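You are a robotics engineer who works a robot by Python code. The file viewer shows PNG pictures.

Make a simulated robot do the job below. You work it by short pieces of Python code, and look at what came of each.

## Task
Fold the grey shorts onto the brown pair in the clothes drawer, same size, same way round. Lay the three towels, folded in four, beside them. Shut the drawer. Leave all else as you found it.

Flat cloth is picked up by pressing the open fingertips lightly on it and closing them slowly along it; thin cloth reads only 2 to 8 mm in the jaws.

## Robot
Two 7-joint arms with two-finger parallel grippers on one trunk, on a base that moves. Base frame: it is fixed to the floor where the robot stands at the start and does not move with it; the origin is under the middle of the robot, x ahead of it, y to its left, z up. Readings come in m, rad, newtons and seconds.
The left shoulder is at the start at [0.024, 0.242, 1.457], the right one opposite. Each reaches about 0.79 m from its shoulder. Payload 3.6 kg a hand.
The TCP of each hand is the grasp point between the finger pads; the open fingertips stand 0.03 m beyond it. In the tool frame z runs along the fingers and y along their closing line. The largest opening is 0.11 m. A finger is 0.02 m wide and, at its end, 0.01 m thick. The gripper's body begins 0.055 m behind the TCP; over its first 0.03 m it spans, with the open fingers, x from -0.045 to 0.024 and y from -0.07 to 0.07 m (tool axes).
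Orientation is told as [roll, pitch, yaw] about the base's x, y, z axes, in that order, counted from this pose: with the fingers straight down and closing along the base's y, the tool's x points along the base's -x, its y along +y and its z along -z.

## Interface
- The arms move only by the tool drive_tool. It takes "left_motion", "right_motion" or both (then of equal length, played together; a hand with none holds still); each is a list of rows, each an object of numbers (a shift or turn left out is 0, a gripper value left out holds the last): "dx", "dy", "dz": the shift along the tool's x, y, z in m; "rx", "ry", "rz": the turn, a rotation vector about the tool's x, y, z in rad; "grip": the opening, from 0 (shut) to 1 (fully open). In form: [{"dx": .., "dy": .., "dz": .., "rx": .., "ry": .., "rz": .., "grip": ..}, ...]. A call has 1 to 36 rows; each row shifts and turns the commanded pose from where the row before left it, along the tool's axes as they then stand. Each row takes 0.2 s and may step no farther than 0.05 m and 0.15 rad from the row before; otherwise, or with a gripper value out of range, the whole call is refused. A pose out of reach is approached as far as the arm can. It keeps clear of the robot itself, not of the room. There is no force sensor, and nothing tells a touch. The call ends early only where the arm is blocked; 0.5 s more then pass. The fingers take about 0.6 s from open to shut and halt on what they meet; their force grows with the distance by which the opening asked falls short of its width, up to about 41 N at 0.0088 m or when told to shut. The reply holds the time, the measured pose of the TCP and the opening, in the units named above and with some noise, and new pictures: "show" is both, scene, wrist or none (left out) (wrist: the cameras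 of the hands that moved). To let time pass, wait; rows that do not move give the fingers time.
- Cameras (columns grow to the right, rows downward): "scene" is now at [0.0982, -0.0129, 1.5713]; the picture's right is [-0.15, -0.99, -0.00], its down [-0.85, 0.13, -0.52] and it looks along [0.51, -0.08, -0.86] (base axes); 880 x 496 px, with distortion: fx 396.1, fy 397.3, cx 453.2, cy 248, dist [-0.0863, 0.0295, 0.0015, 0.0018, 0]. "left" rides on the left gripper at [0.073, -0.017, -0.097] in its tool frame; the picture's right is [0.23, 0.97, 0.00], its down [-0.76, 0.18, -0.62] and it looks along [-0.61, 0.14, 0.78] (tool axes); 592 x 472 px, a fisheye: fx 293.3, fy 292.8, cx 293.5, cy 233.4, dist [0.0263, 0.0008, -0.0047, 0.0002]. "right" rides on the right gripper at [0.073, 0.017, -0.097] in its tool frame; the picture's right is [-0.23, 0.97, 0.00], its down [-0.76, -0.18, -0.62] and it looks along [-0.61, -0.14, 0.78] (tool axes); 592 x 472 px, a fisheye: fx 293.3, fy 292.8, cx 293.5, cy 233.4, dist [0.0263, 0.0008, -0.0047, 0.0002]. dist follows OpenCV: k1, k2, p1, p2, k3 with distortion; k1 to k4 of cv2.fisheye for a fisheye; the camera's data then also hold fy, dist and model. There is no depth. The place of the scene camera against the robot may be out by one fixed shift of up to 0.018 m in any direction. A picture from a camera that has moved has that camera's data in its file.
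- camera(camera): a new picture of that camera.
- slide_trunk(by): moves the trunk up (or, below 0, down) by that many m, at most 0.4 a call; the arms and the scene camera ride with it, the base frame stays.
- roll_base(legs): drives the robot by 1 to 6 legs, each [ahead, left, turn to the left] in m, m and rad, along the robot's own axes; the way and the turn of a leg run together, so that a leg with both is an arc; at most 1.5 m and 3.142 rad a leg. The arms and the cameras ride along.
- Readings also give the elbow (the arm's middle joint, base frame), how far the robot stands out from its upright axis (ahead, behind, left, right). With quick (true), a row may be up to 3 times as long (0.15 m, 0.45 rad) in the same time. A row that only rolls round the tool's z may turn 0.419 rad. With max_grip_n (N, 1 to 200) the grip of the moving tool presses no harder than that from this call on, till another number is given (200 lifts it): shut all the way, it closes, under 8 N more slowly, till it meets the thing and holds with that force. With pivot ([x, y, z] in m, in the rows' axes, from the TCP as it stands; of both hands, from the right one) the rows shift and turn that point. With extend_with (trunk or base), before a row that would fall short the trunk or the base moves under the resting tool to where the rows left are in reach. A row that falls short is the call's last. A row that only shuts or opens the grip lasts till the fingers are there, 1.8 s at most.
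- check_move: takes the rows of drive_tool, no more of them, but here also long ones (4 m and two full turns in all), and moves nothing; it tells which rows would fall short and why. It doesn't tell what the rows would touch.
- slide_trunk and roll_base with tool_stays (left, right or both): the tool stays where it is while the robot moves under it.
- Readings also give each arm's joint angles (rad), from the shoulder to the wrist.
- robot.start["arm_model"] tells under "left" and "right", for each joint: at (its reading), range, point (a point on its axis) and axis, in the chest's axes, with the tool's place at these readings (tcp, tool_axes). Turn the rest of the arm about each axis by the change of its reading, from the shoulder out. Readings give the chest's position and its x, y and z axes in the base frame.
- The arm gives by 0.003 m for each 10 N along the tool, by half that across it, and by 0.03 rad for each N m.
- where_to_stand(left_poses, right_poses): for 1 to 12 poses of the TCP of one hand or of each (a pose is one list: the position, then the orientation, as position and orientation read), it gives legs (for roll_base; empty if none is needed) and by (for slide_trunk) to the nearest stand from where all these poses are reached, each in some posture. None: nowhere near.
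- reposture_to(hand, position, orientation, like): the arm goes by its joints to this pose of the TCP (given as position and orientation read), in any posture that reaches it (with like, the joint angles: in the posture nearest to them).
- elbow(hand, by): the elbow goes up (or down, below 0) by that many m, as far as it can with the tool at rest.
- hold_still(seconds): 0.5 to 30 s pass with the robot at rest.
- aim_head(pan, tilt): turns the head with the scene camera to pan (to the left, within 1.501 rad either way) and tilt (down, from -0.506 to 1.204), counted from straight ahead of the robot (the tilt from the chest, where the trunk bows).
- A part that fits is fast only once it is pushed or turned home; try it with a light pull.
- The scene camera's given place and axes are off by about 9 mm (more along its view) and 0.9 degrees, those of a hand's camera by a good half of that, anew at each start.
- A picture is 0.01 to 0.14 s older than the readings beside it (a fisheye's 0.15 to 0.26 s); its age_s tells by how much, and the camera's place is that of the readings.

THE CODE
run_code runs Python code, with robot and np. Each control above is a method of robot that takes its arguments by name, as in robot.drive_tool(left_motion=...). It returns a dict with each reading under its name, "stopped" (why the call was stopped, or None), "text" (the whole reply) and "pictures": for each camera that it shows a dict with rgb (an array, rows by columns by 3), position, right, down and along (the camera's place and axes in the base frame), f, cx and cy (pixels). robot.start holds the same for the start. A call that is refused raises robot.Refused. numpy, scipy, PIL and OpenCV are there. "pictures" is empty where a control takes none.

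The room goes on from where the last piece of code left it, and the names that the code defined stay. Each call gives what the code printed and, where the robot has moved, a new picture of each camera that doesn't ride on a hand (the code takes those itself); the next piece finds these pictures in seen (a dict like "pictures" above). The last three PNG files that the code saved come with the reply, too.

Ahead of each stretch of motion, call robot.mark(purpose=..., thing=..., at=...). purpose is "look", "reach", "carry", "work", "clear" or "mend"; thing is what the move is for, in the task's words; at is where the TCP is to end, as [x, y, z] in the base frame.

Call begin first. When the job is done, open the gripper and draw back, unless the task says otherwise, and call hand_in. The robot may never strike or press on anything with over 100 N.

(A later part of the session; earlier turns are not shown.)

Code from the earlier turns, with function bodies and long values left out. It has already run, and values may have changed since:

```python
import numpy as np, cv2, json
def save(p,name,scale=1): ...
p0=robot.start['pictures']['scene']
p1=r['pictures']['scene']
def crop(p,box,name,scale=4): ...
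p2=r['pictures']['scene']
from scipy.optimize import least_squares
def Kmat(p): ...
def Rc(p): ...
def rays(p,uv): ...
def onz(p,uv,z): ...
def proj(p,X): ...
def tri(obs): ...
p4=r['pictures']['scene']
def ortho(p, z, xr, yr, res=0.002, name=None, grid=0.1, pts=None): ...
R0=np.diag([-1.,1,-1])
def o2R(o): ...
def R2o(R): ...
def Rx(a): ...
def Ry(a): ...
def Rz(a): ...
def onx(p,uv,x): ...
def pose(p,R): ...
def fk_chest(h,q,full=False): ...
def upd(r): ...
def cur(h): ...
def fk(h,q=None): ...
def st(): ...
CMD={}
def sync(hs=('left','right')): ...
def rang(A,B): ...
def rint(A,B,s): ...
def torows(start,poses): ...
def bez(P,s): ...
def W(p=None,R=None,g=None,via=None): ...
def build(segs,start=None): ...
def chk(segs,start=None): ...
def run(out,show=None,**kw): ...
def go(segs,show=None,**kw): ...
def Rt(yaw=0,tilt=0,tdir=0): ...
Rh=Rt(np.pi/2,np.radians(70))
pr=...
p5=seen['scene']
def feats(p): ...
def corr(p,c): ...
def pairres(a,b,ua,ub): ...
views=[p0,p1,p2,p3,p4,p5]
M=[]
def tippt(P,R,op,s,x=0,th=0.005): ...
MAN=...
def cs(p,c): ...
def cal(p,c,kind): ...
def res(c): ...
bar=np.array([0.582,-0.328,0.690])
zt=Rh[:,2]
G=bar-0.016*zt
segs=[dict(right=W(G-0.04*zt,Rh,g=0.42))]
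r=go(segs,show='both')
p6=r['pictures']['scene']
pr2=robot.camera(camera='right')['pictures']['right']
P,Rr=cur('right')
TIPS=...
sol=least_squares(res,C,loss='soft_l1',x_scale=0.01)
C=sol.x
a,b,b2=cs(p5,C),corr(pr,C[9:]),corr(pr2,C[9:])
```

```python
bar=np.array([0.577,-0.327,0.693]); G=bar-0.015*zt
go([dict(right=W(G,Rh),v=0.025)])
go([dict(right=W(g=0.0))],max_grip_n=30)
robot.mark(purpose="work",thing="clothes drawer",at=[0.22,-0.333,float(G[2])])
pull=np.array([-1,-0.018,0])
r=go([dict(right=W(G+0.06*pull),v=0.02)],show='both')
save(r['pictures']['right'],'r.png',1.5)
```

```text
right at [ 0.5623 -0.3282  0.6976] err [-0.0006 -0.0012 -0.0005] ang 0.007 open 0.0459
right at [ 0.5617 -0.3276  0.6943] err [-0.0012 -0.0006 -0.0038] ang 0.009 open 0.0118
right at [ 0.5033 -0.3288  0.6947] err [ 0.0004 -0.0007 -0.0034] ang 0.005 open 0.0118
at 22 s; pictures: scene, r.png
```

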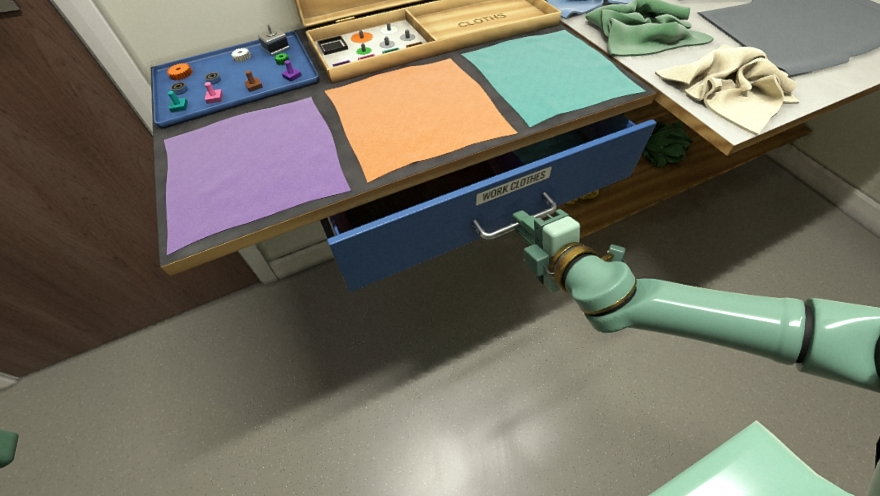

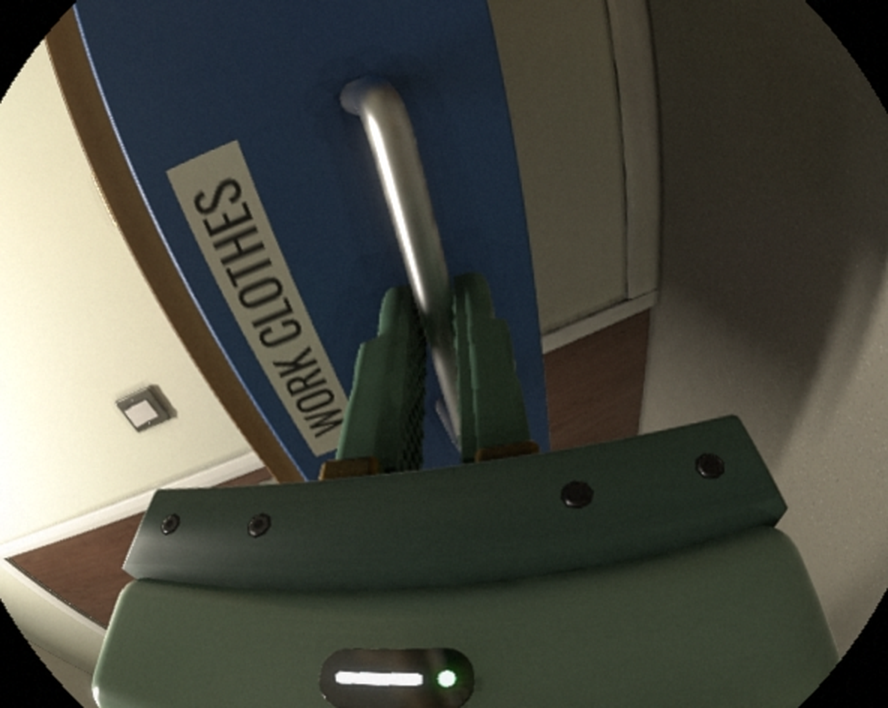

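```python
go([dict(right=W(G+0.08*pull+[0,0,-0.004]),v=0.025)])
r=upd(robot.roll_base(legs=[[-0.19,-0.003,0]])); sync(); st()
p7=r['pictures']['scene']; save(p7,'s.png',2)
```

```text
right at [ 0.4828 -0.3294  0.6945] err [-0.0001 -0.001   0.0004] ang 0.004 open 0.0118
left [0.1679 0.2679 0.9506] [ 0.004  0.    -0.002] open 0.1099 q [ 1.19  1.1  -0.7   2.44  2.69 -2.6   2.3 ] elb [0.05 0.51 1.03]
right [ 0.2893 -0.3332  0.6945] [-1.227  0.002  1.569] open 0.0118 q [ 0.06  0.9  -0.62  1.86 -0.72 -0.72  0.39] elb [-0.1  -0.48  0.89]
t 24.6 base [-0.1928, -0.0054, -0.005] chest [-0.1087, -0.003, 1.1048] [0.9728, -0.0005, -0.2318] out [0.52, 0.31, 0.58, 0.56] trunk [-0.218, 0.545]
at 25 s; pictures: scene, s.png
```

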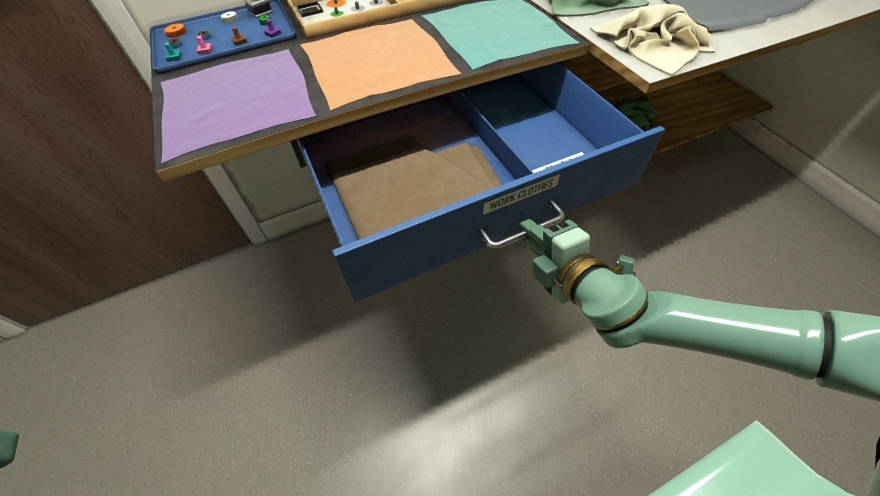

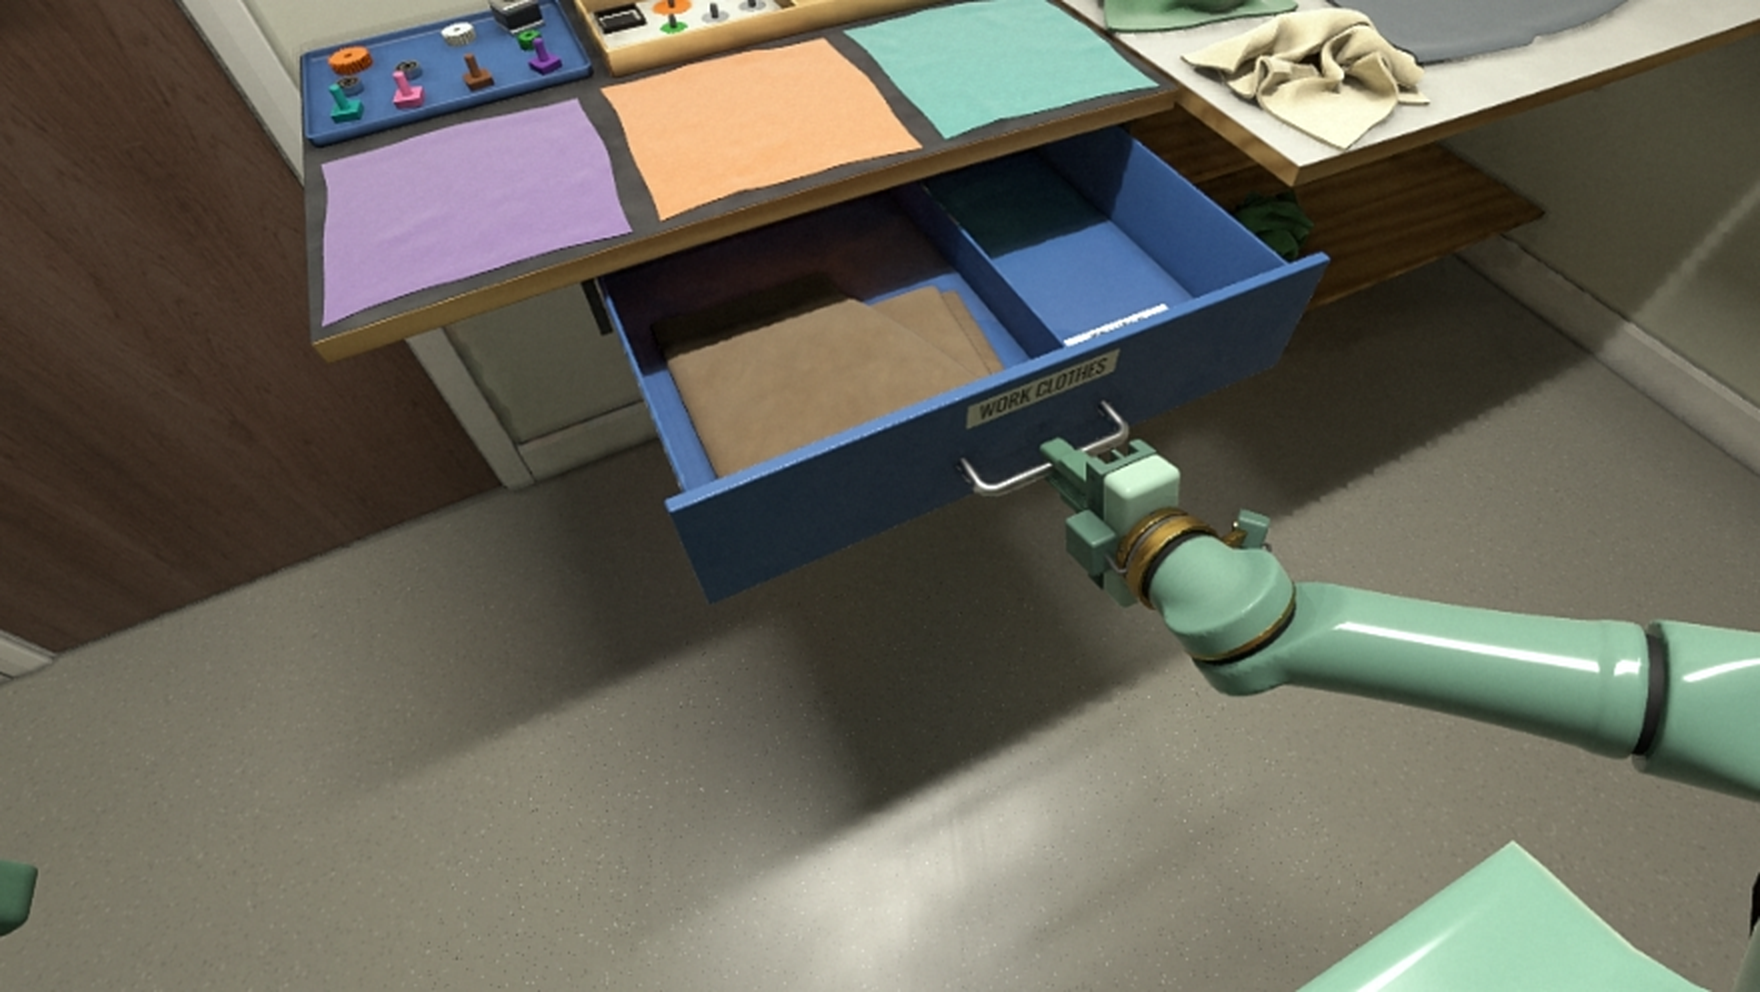

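```python
for k in range(4):
    r=go([dict(right=W(CMD['right'][0]+0.03*pull),v=0.015)])
    e=cur('right')[0]-CMD['right'][0]
    if e[0]>0.003 or r.get('bad'): break
print('out by',G[0]-cur('right')[0][0])
pr3=robot.camera(camera='right')['pictures']['right']; save(pr3,'r.png',1.5)
p7=robot.camera(camera='scene')['pictures']['scene']; save(p7,'s.png',2)
```

```text
right at [ 0.2605 -0.3338  0.6946] err [ 0.0012 -0.0001  0.0001] ang 0.000 open 0.0118
right at [ 0.2307 -0.3346  0.6947] err [ 0.0014 -0.0003  0.0002] ang 0.000 open 0.0118
right at [ 0.2005 -0.3353  0.6948] err [ 0.0012 -0.0005  0.0003] ang 0.002 open 0.0118
right at [ 0.1708 -0.3361  0.6949] err [ 0.0015 -0.0007  0.0004] ang 0.002 open 0.0118
out by 0.3921046106882113
at 28 s; pictures: scene, r.png, s.png
```

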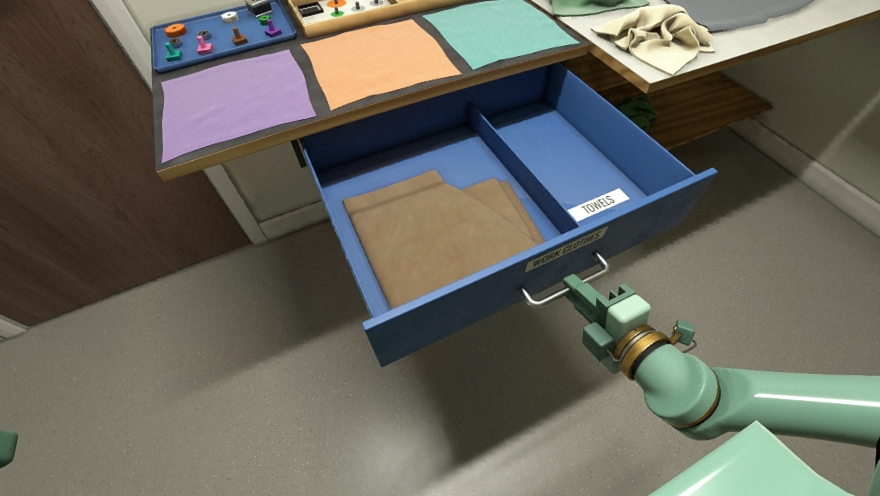

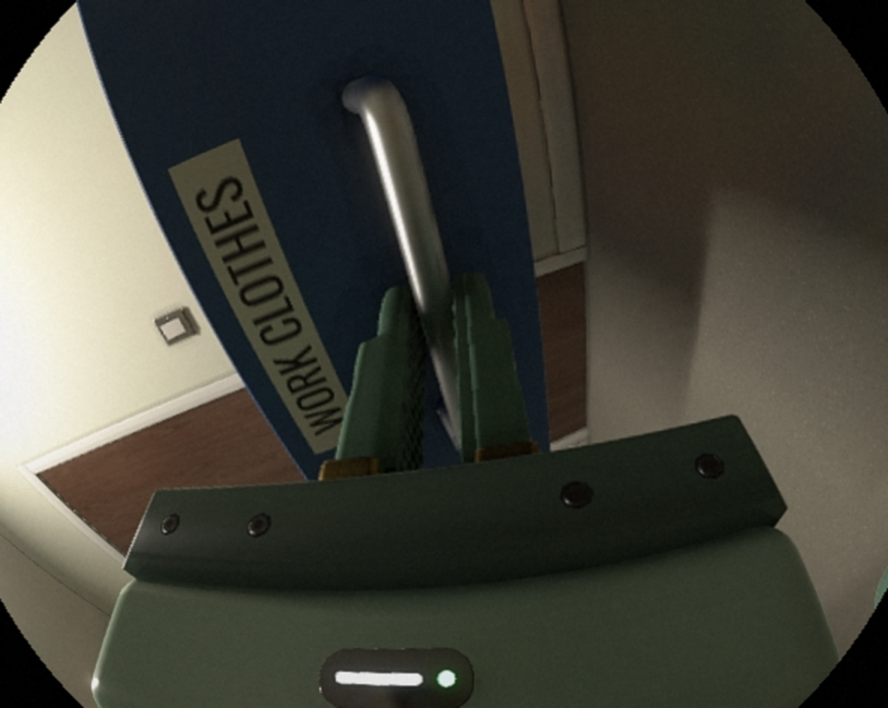

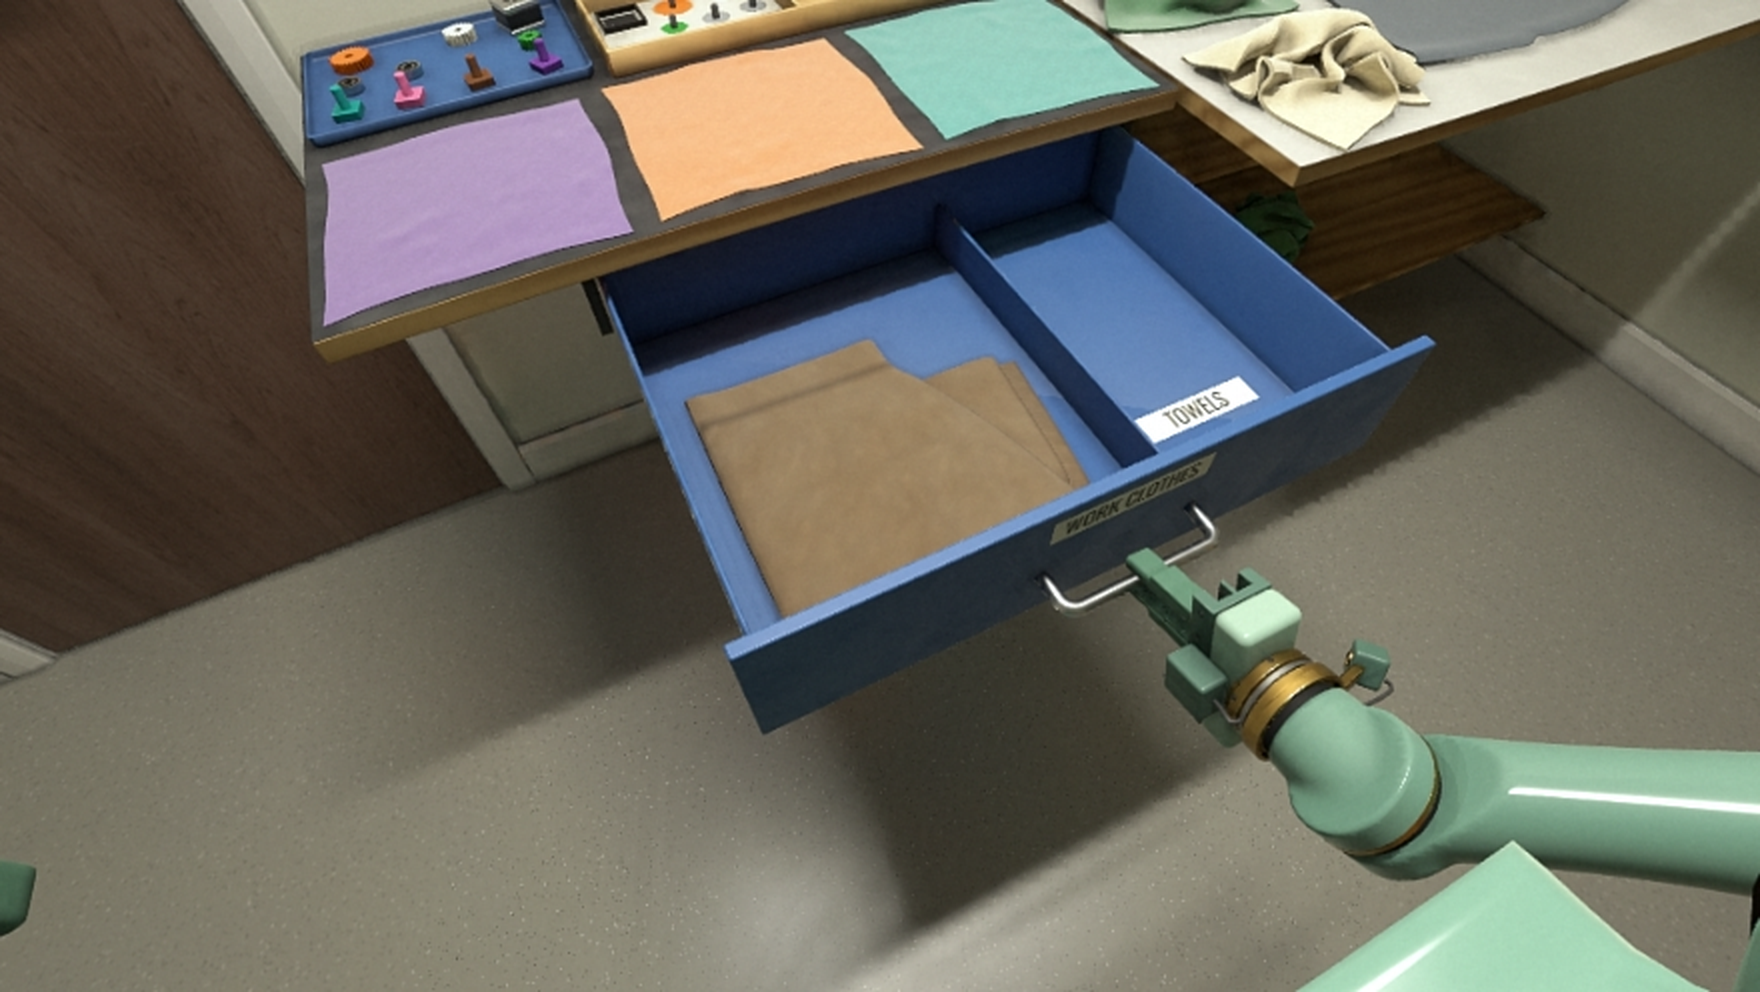

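```python
HANDLE_OPEN=cur('right')
robot.mark(purpose="clear",thing="clothes drawer handle",at=[0.17,-0.40,1.08])
p=CMD['right'][0]
segs=[dict(right=W(g=0.42)),dict(right=W(p-0.035*zt,g=0.45)),dict(right=W([0.17,-0.40,0.88],Rt(0,0.0),g=0.7,via=[np.array([0.11,-0.35,0.82])]))]
r=chk(segs)
if 'every row' in r['text']:
    go(segs,max_grip_n=200)
    r=upd(robot.slide_trunk(by=0.2)); sync(); st()
    p8=robot.camera(camera='scene')['pictures']['scene']; save(p8,'s.png',2)
    pr4=robot.camera(camera='right')['pictures']['right']; save(pr4,'r.png',2)
```

```text
chk n=16: right hand would fall short: row 7, 8, 9, 10, 11, 12, 13, 14, 15, 16 (row 7: joint 4 at its end (1 is at the shoulder); short by 0.014 m and 0.122 rad; another posture of the arm reaches the last pose; with extend_with the robot looks for a place from which the rows are in reach)
at 28 s; pictures: scene
```

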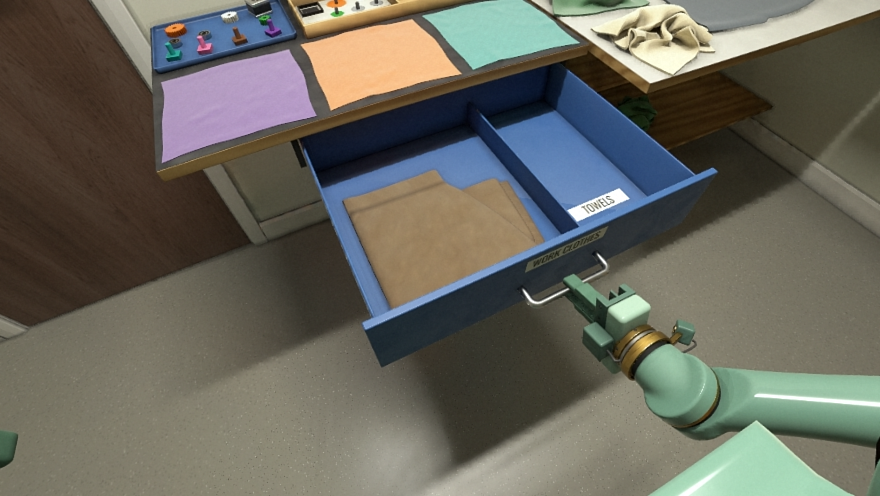

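```python
segs=[dict(right=W(g=0.42)),dict(right=W(p-0.04*zt,g=0.45))]
go(segs,max_grip_n=200)
r=upd(robot.slide_trunk(by=0.25)); sync(); st()
p8=robot.camera(camera='scene')['pictures']['scene']; save(p8,'s.png',2)
chk([dict(right=W([0.22,-0.36,0.97],R0,g=0.7),left=W([0.2,0.22,1.0],R0,g=0.7))]);
```

```text
right at [ 0.1327 -0.3352  0.7083] err [0.001  0.0002 0.0001] ang 0.001 open 0.05
left [0.1684 0.2682 1.1997] [ 0.002 -0.004  0.   ] open 0.1099 q [ 1.59  1.11 -1.42  2.18  2.34 -2.08  1.78] elb [0.01 0.51 1.36]
right [ 0.1326 -0.335   0.9574] [-1.229  0.004  1.569] open 0.05 q [-0.63  0.68 -0.18  2.05 -0.96 -0.49  0.21] elb [-0.29 -0.44  1.14]
t 33.0 base [-0.1923, -0.0053, -0.005] chest [-0.1779, -0.0027, 1.3551] [0.9992, 0.0, -0.0392] out [0.42, 0.31, 0.57, 0.51] trunk [-0.468, 0.295]
chk n=14: every row is in reach
at 33 s; pictures: scene, s.png
```

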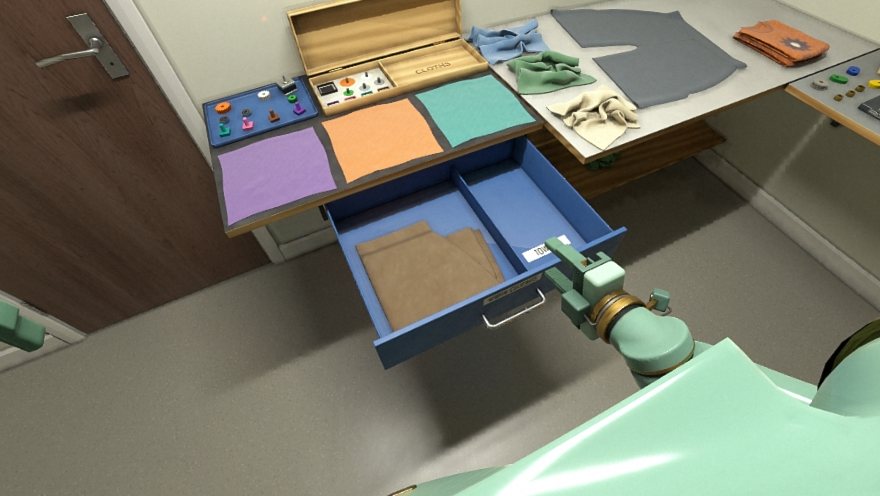

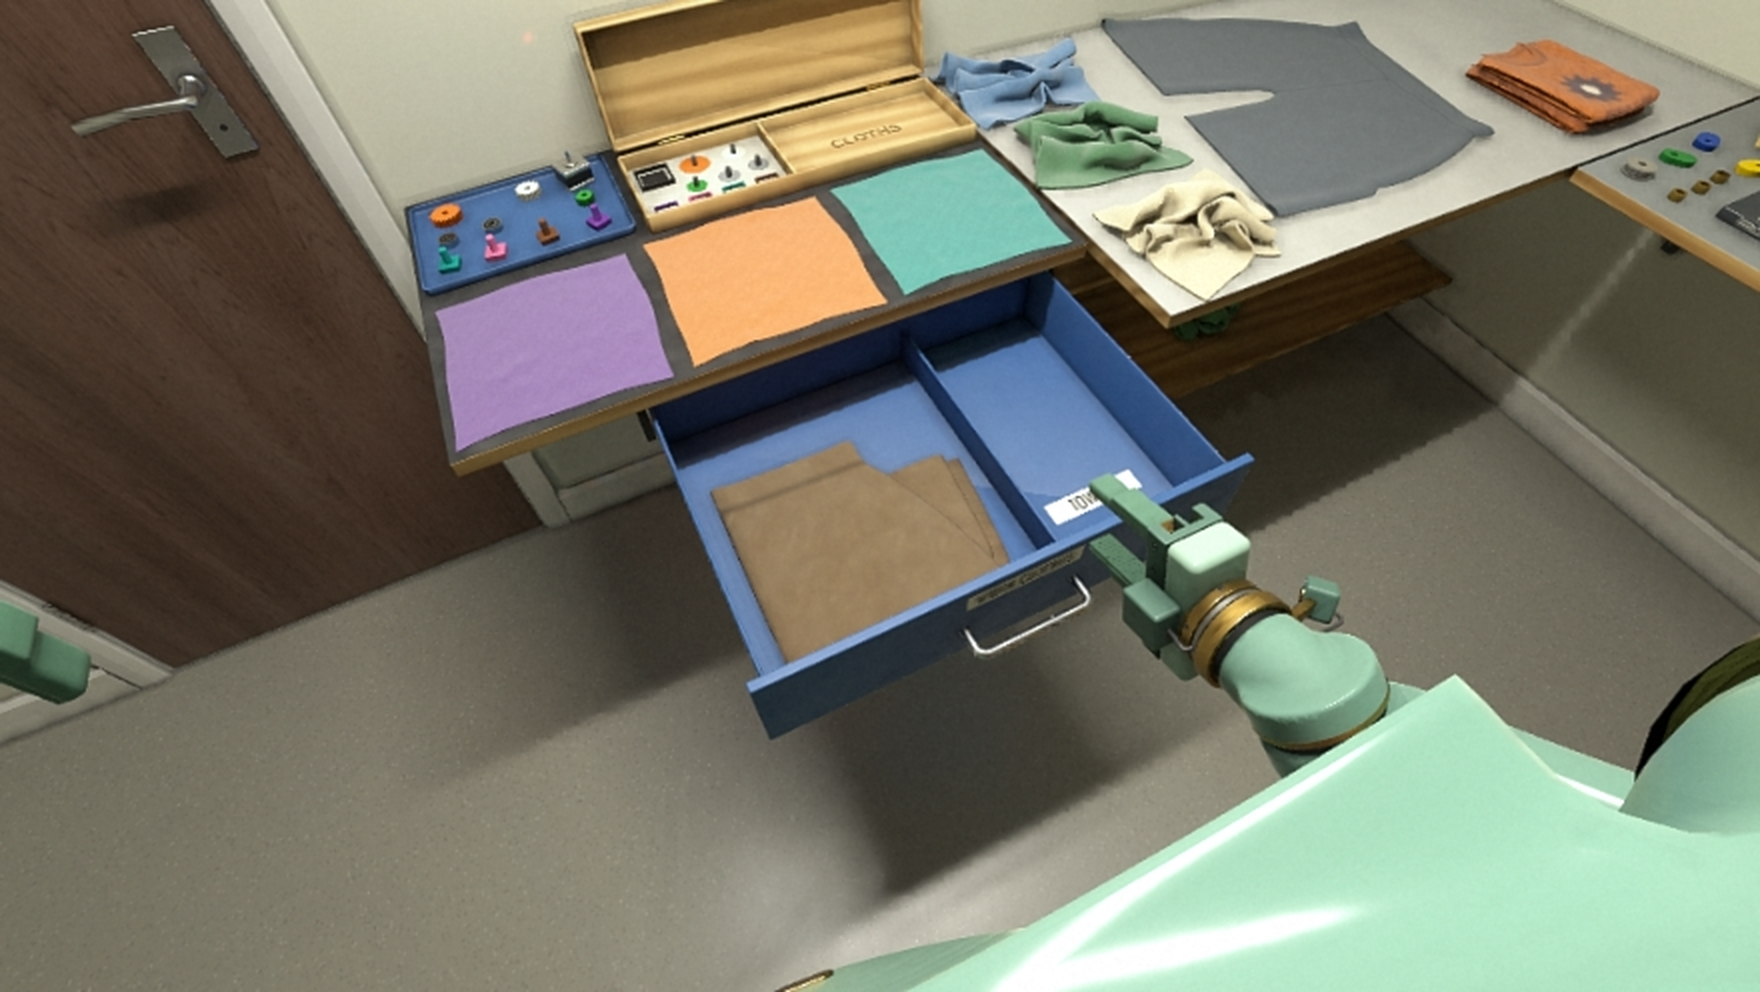

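```python
robot.mark(purpose="look",thing="brown shorts in the drawer",at=[0.30,-0.28,0.98])
segs=[dict(right=W([0.30,-0.28,0.98],R0,g=0.8),left=W([0.2,0.22,1.0],R0,g=0.8))]
r=chk(segs)
if 'every row' in r['text']:
    go(segs); st()
    pr4=robot.camera(camera='right')['pictures']['right']; save(pr4,'r.png',2)
    pl4=robot.camera(camera='left')['pictures']['left']; save(pl4,'l.png',2)
    p9=robot.camera(camera='scene')['pictures']['scene']
```

```text
chk n=14: every row is in reach
left at [0.1984 0.2198 1.0002] err [-0.0016 -0.0002  0.0002] ang 0.008 open 0.0881
right at [ 0.2991 -0.2805  0.9811] err [-0.0009 -0.0005  0.0011] ang 0.005 open 0.0877
left [0.1984 0.2198 1.0002] [-0.004  0.007  0.   ] open 0.0881 q [ 1.12  0.86 -1.49  1.91  1.69 -1.69  1.59] elb [0.04 0.46 1.25]
right [ 0.2991 -0.2805  0.9811] [0.004 0.003 0.002] open 0.0877 q [ 0.61 -0.2   0.39  1.41  0.53 -2.41  0.56] elb [ 0.03 -0.19  1.11]
t 36.9 base [-0.1923, -0.0053, -0.005] chest [-0.1778, -0.0027, 1.3549] [0.9992, 0.0, -0.0393] out [0.55, 0.31, 0.52, 0.34] trunk [-0.468, 0.295]
at 37 s; pictures: scene, r.png, l.png
```

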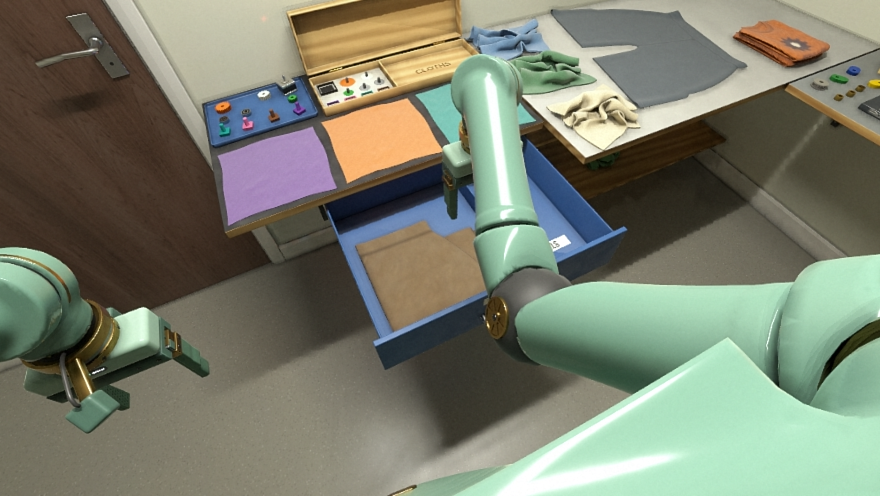

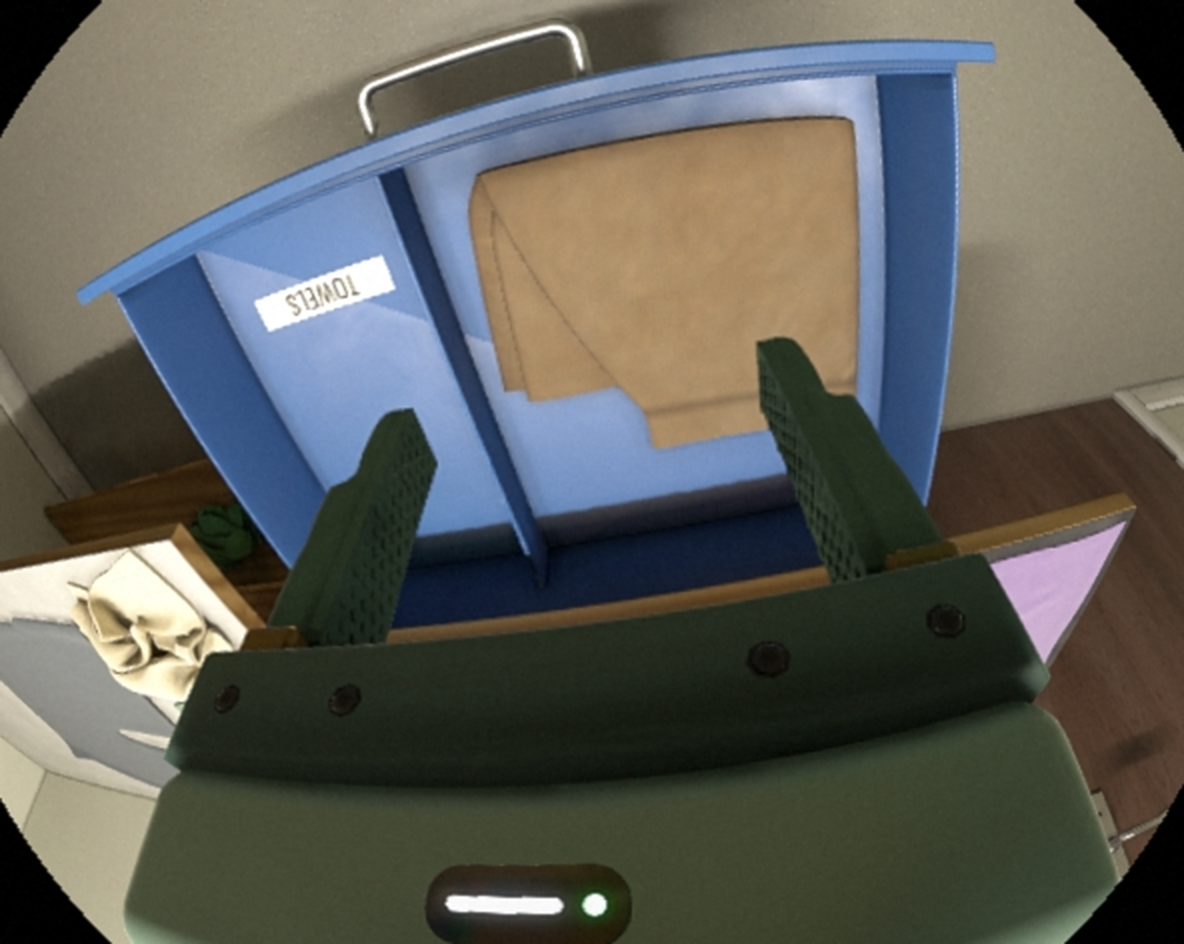

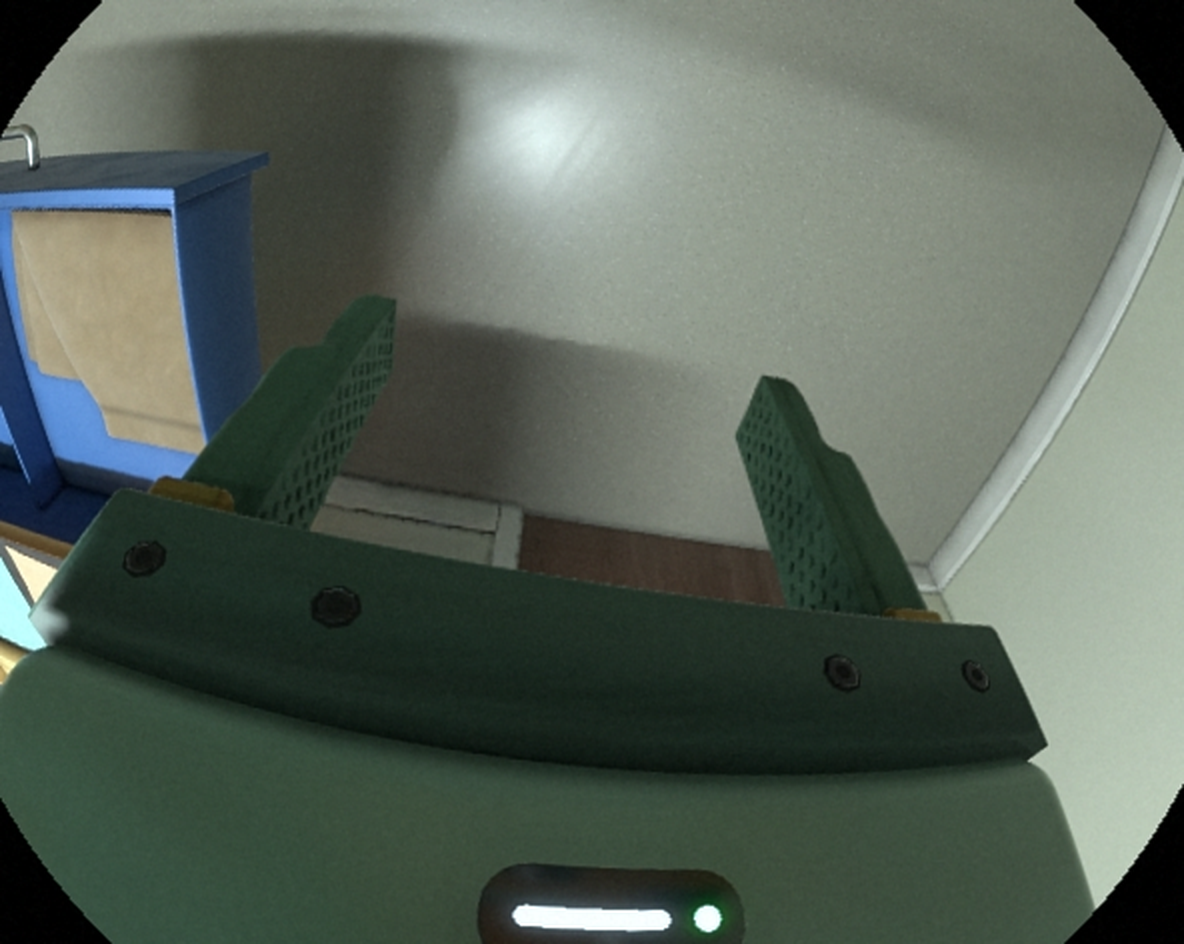

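```python
def H(u,v,s=2): return (u/s-.5,v/s-.5)
MAN+=[[(p7,H(872,338)),(p8,H(848,441)),(pr4,H(657,449))],
      [(p7,H(1242,376)),(p8,H(1131,471)),(pr4,H(268,333))],
      [(p7,H(1260,398)),(p8,H(1142,487)),(pr4,H(254,303))],
      [(p8,H(1044,508)),(pr4,H(396,290))],
      [(p8,H(1056,526)),(pr4,H(383,256))],
      [(p7,H(724,646)),(p8,H(746,686)),(pr4,H(995,60))],
      [(p7,H(1435,343)),(p8,H(1254,459)),(pr4,H(78,291))],
      [(p7,H(1298,166)),(p8,H(1171,314)),(pr4,H(171,539))],
      [(p7,H(323,324)),(p8,H(458,449)),(pr4,H(1124,521))]]
P,Rr=np.array([0.1326,-0.335,0.9574]),o2R([-1.229,0.004,1.569])
TIPS+=[(p8,tippt(P,Rr,0.05,-1,0,0.009),H(1102,477))]
sol=least_squares(res,C,loss='soft_l1',x_scale=0.01); C=sol.x; print(C)
def K(p):
    if p['model']!='fisheye': return cs(p,C)
    return corr(p,C[9:15])
for ob in MAN: print(tri([(K(p),uv) for p,uv in ob]))
for p,X,uv in TIPS: print(proj(K(p),X)[0]-uv)
ortho(K(pr4),0.655,(0.15,0.7),(-0.7,0.05),0.0007,'o1.png',0.05);
ortho(K(p7),0.655,(0.15,0.7),(-0.7,0.05),0.0007,'o2.png',0.05);
crop(pr4,(220,45,450,235),'c0.png',6)
```

```text
[-0.0035  0.0021 -0.0002 -0.0003  0.002   0.0075 -0.0033 -0.0066 -0.0175 -0.0009  0.0089 -0.0152 -0.0019 -0.0041 -0.002 ]
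(array([ 0.6114, -0.2599,  0.7308]), [array([ 0.5, -0.6]), array([0.9, 1.6]), array([-0.1, -1.4])])
(array([ 0.6147, -0.3964,  0.755 ]), [array([-0.2,  0.2]), array([-0.4,  0.1]), array([-0.1, -0.6])])
(array([ 0.6143, -0.3961,  0.73  ]), [array([-0.2,  0.2]), array([-0.4,  0.1]), array([-0.2, -0.7])])
(array([ 0.6104, -0.0318,  0.638 ]), [array([-0.3, -0.9]), array([ 0. , -0.1]), array([0.1, 0.6])])
(array([ 0.5397, -0.2682,  0.6555]), [array([-0.9, -0.1]), array([ 0.6, -0.2]), array([-0. , -0.4])])
(array([ 0.3531, -0.5866,  0.6338]), [array([-0.4,  0.6]), array([-0. , -0.8]), array([-0.4, -0.6])])
(array([ 0.3224, -0.5829,  0.6361]), [array([-0.2, -0.2]), array([ 0.4, -0.2]), array([ 0.5, -0.5])])
(array([ 0.3522, -0.4533,  0.6304]), [array([ 0.1, -0. ]), array([ 0.1, -0. ])])
(array([ 0.32  , -0.4508,  0.6353]), [array([ 0.3, -0.1]), array([ 0.5, -0.1])])
(array([ 0.2303, -0.0383,  0.7667]), [array([-0.3,  0.7]), array([ 0. , -0.6]), array([-0.2, -0.3])])
(array([ 0.2344, -0.6341,  0.7652]), [array([ 0.1, -0.1]), array([-0.1,  0.3]), array([-0.1,  0.4])])
(array([ 0.4476, -0.6708,  0.7909]), [array([0.8, 0. ]), array([-0.1,  0.3]), array([0.5, 0.6])])
(array([0.6021, 0.1602, 0.7999]), [array([ 0.3, -0.3]), array([-0.1,  0.6]), array([-0. ,  0.5])])
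[ 0.9857 -0.0449]
[ 0.107  -0.5048]
[-0.2732  0.3387]
[ 0.0378 -0.0959]
[-0.2366  0.2252]
at 37 s; pictures: o1.png, o2.png, c0.png
```

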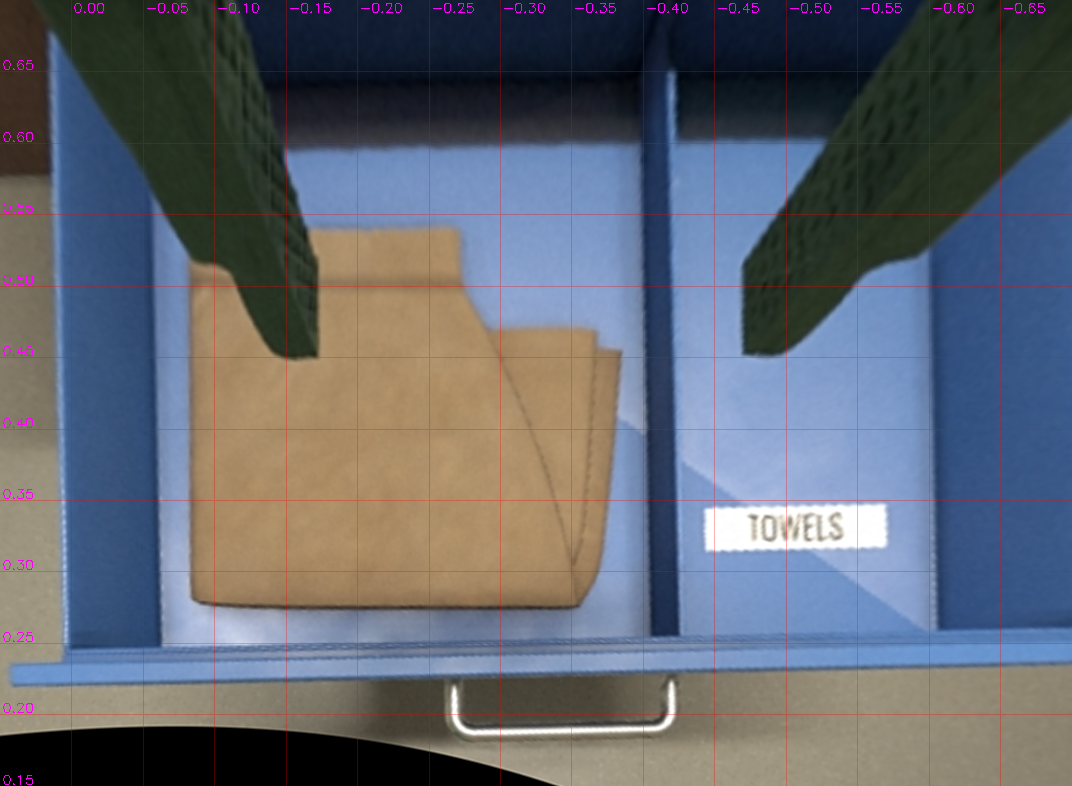

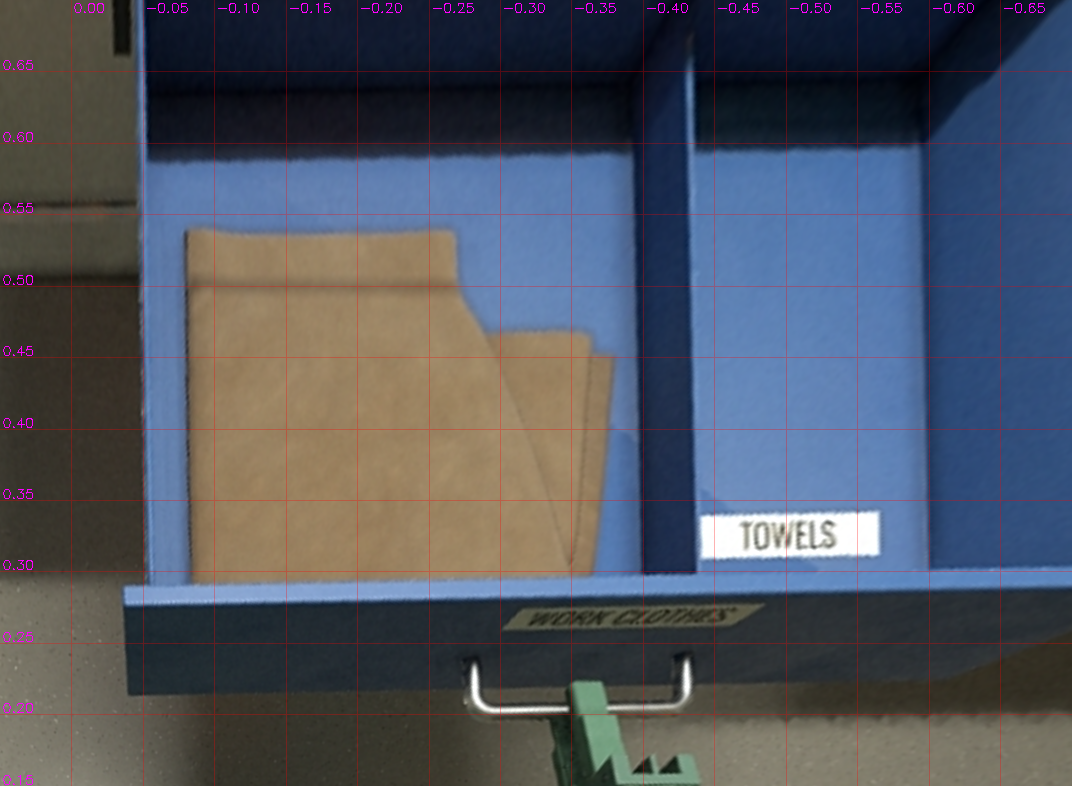

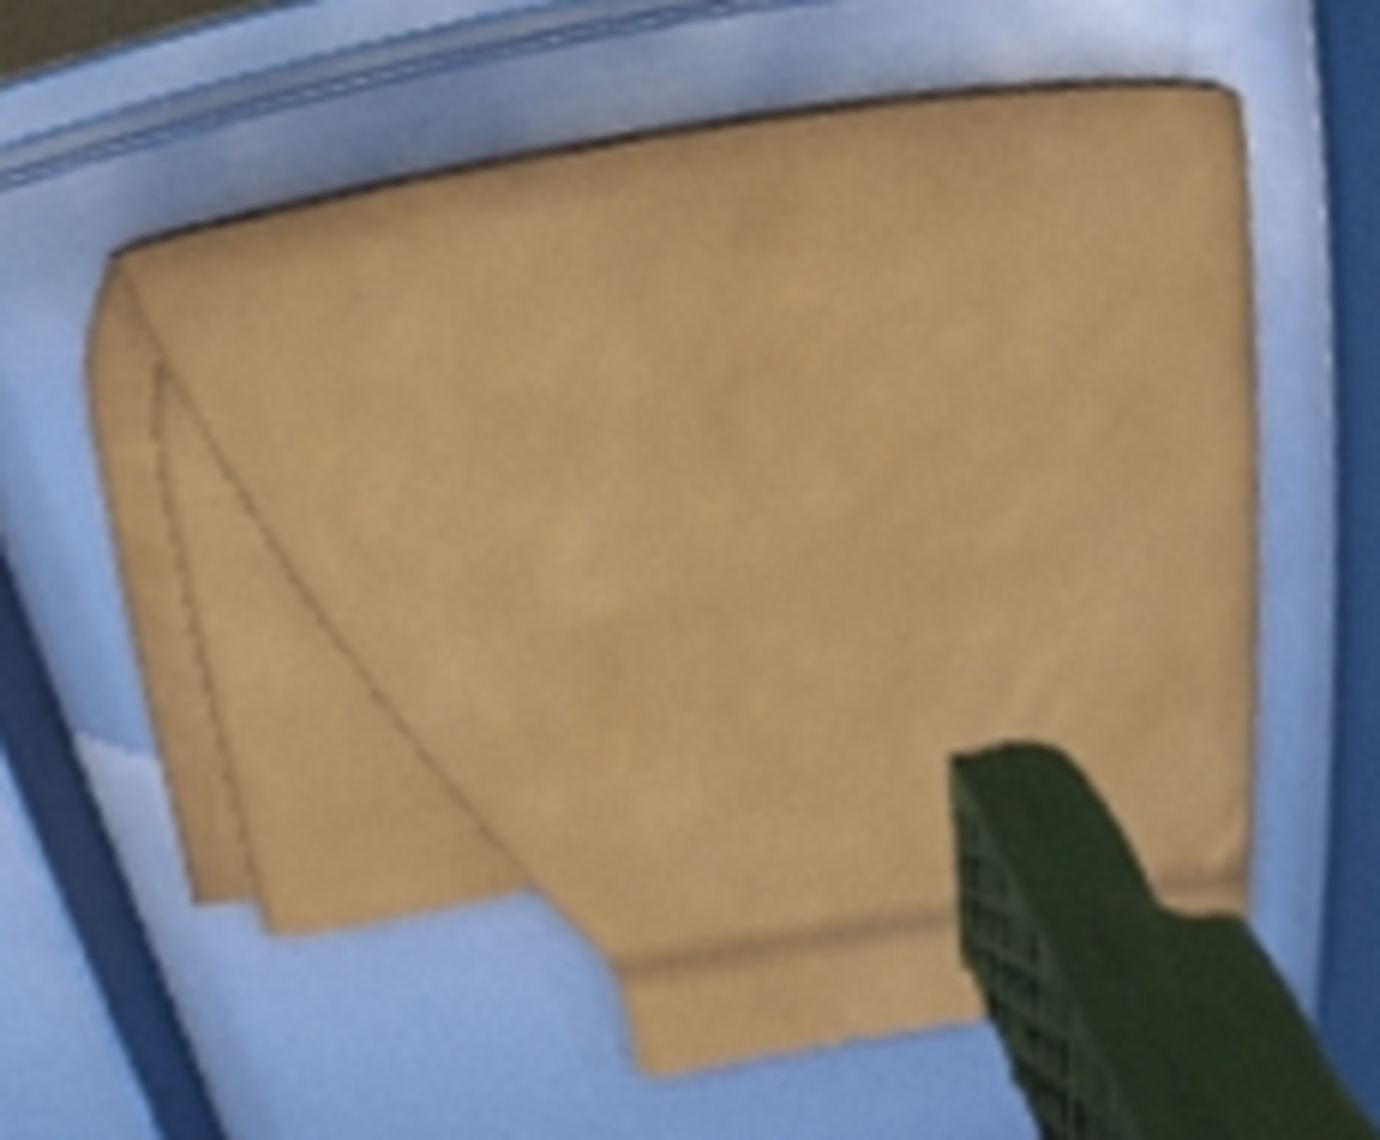

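```python
print('hem near',tri([(K(p0),(786,202)),(K(p1),(503,199)),(K(p2),(293.5,329)),(K(p8),H(1276,214))]))
print('hem inner',tri([(K(p4),H(1241,232)),(K(p8),H(1186,118)),(K(p0),H(1495,251))]))
print('waist near',tri([(K(p4),H(1550,246)),(K(p8),H(1494,130)),(K(p2),H(672,483))]))
ortho(K(p1),0.798,(0.35,1.25),(-1.9,-0.6),0.001,'o1.png',0.05);
def Rf(t): return Rt(0,np.radians(t))
for t in (0,20,35,50):
    for P in ([1.1,-1.08,0.825],[1.05,-1.08,0.825]):
        w=robot.where_to_stand(left_poses=[pose(P,Rf(t))],right_poses=[pose([0.95,-1.48,0.825],Rf(t))]); print(t,P,w['legs'],w['by'])
```

```text
hem near (array([ 0.5452, -0.931 ,  0.7997]), [array([ 1. , -0.6]), array([0.3, 0.6]), array([-1.5,  0.4]), array([0.8, 0.5])])
hem inner (array([ 0.8196, -0.9879,  0.7925]), [array([-0.3, -0.1]), array([ 0.2, -0.2]), array([-0. ,  0.3])])
waist near (array([ 0.5713, -1.4151,  0.8087]), [array([0., 0.]), array([0.2, 0. ]), array([-0.2,  0.1])])
0 [1.1, -1.08, 0.825] None None
0 [1.05, -1.08, 0.825] None None
20 [1.1, -1.08, 0.825] None None
20 [1.05, -1.08, 0.825] [[0.525, -1.2, 0.0], [0.0, 0.0, -0.262]] -0.2
35 [1.1, -1.08, 0.825] [[0.525, -1.2, 0.0], [0.0, 0.0, -0.262]] -0.2
35 [1.05, -1.08, 0.825] [[0.525, -1.2, 0.0], [0.0, 0.0, -0.262]] -0.2
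50 [1.1, -1.08, 0.825] [[0.525, -1.2, 0.0], [0.0, 0.0, -0.262]] -0.2
50 [1.05, -1.08, 0.825] [[0.525, -1.2, 0.0], [0.0, 0.0, -0.262]] -0.2
at 37 s; pictures: scene, o1.png
```

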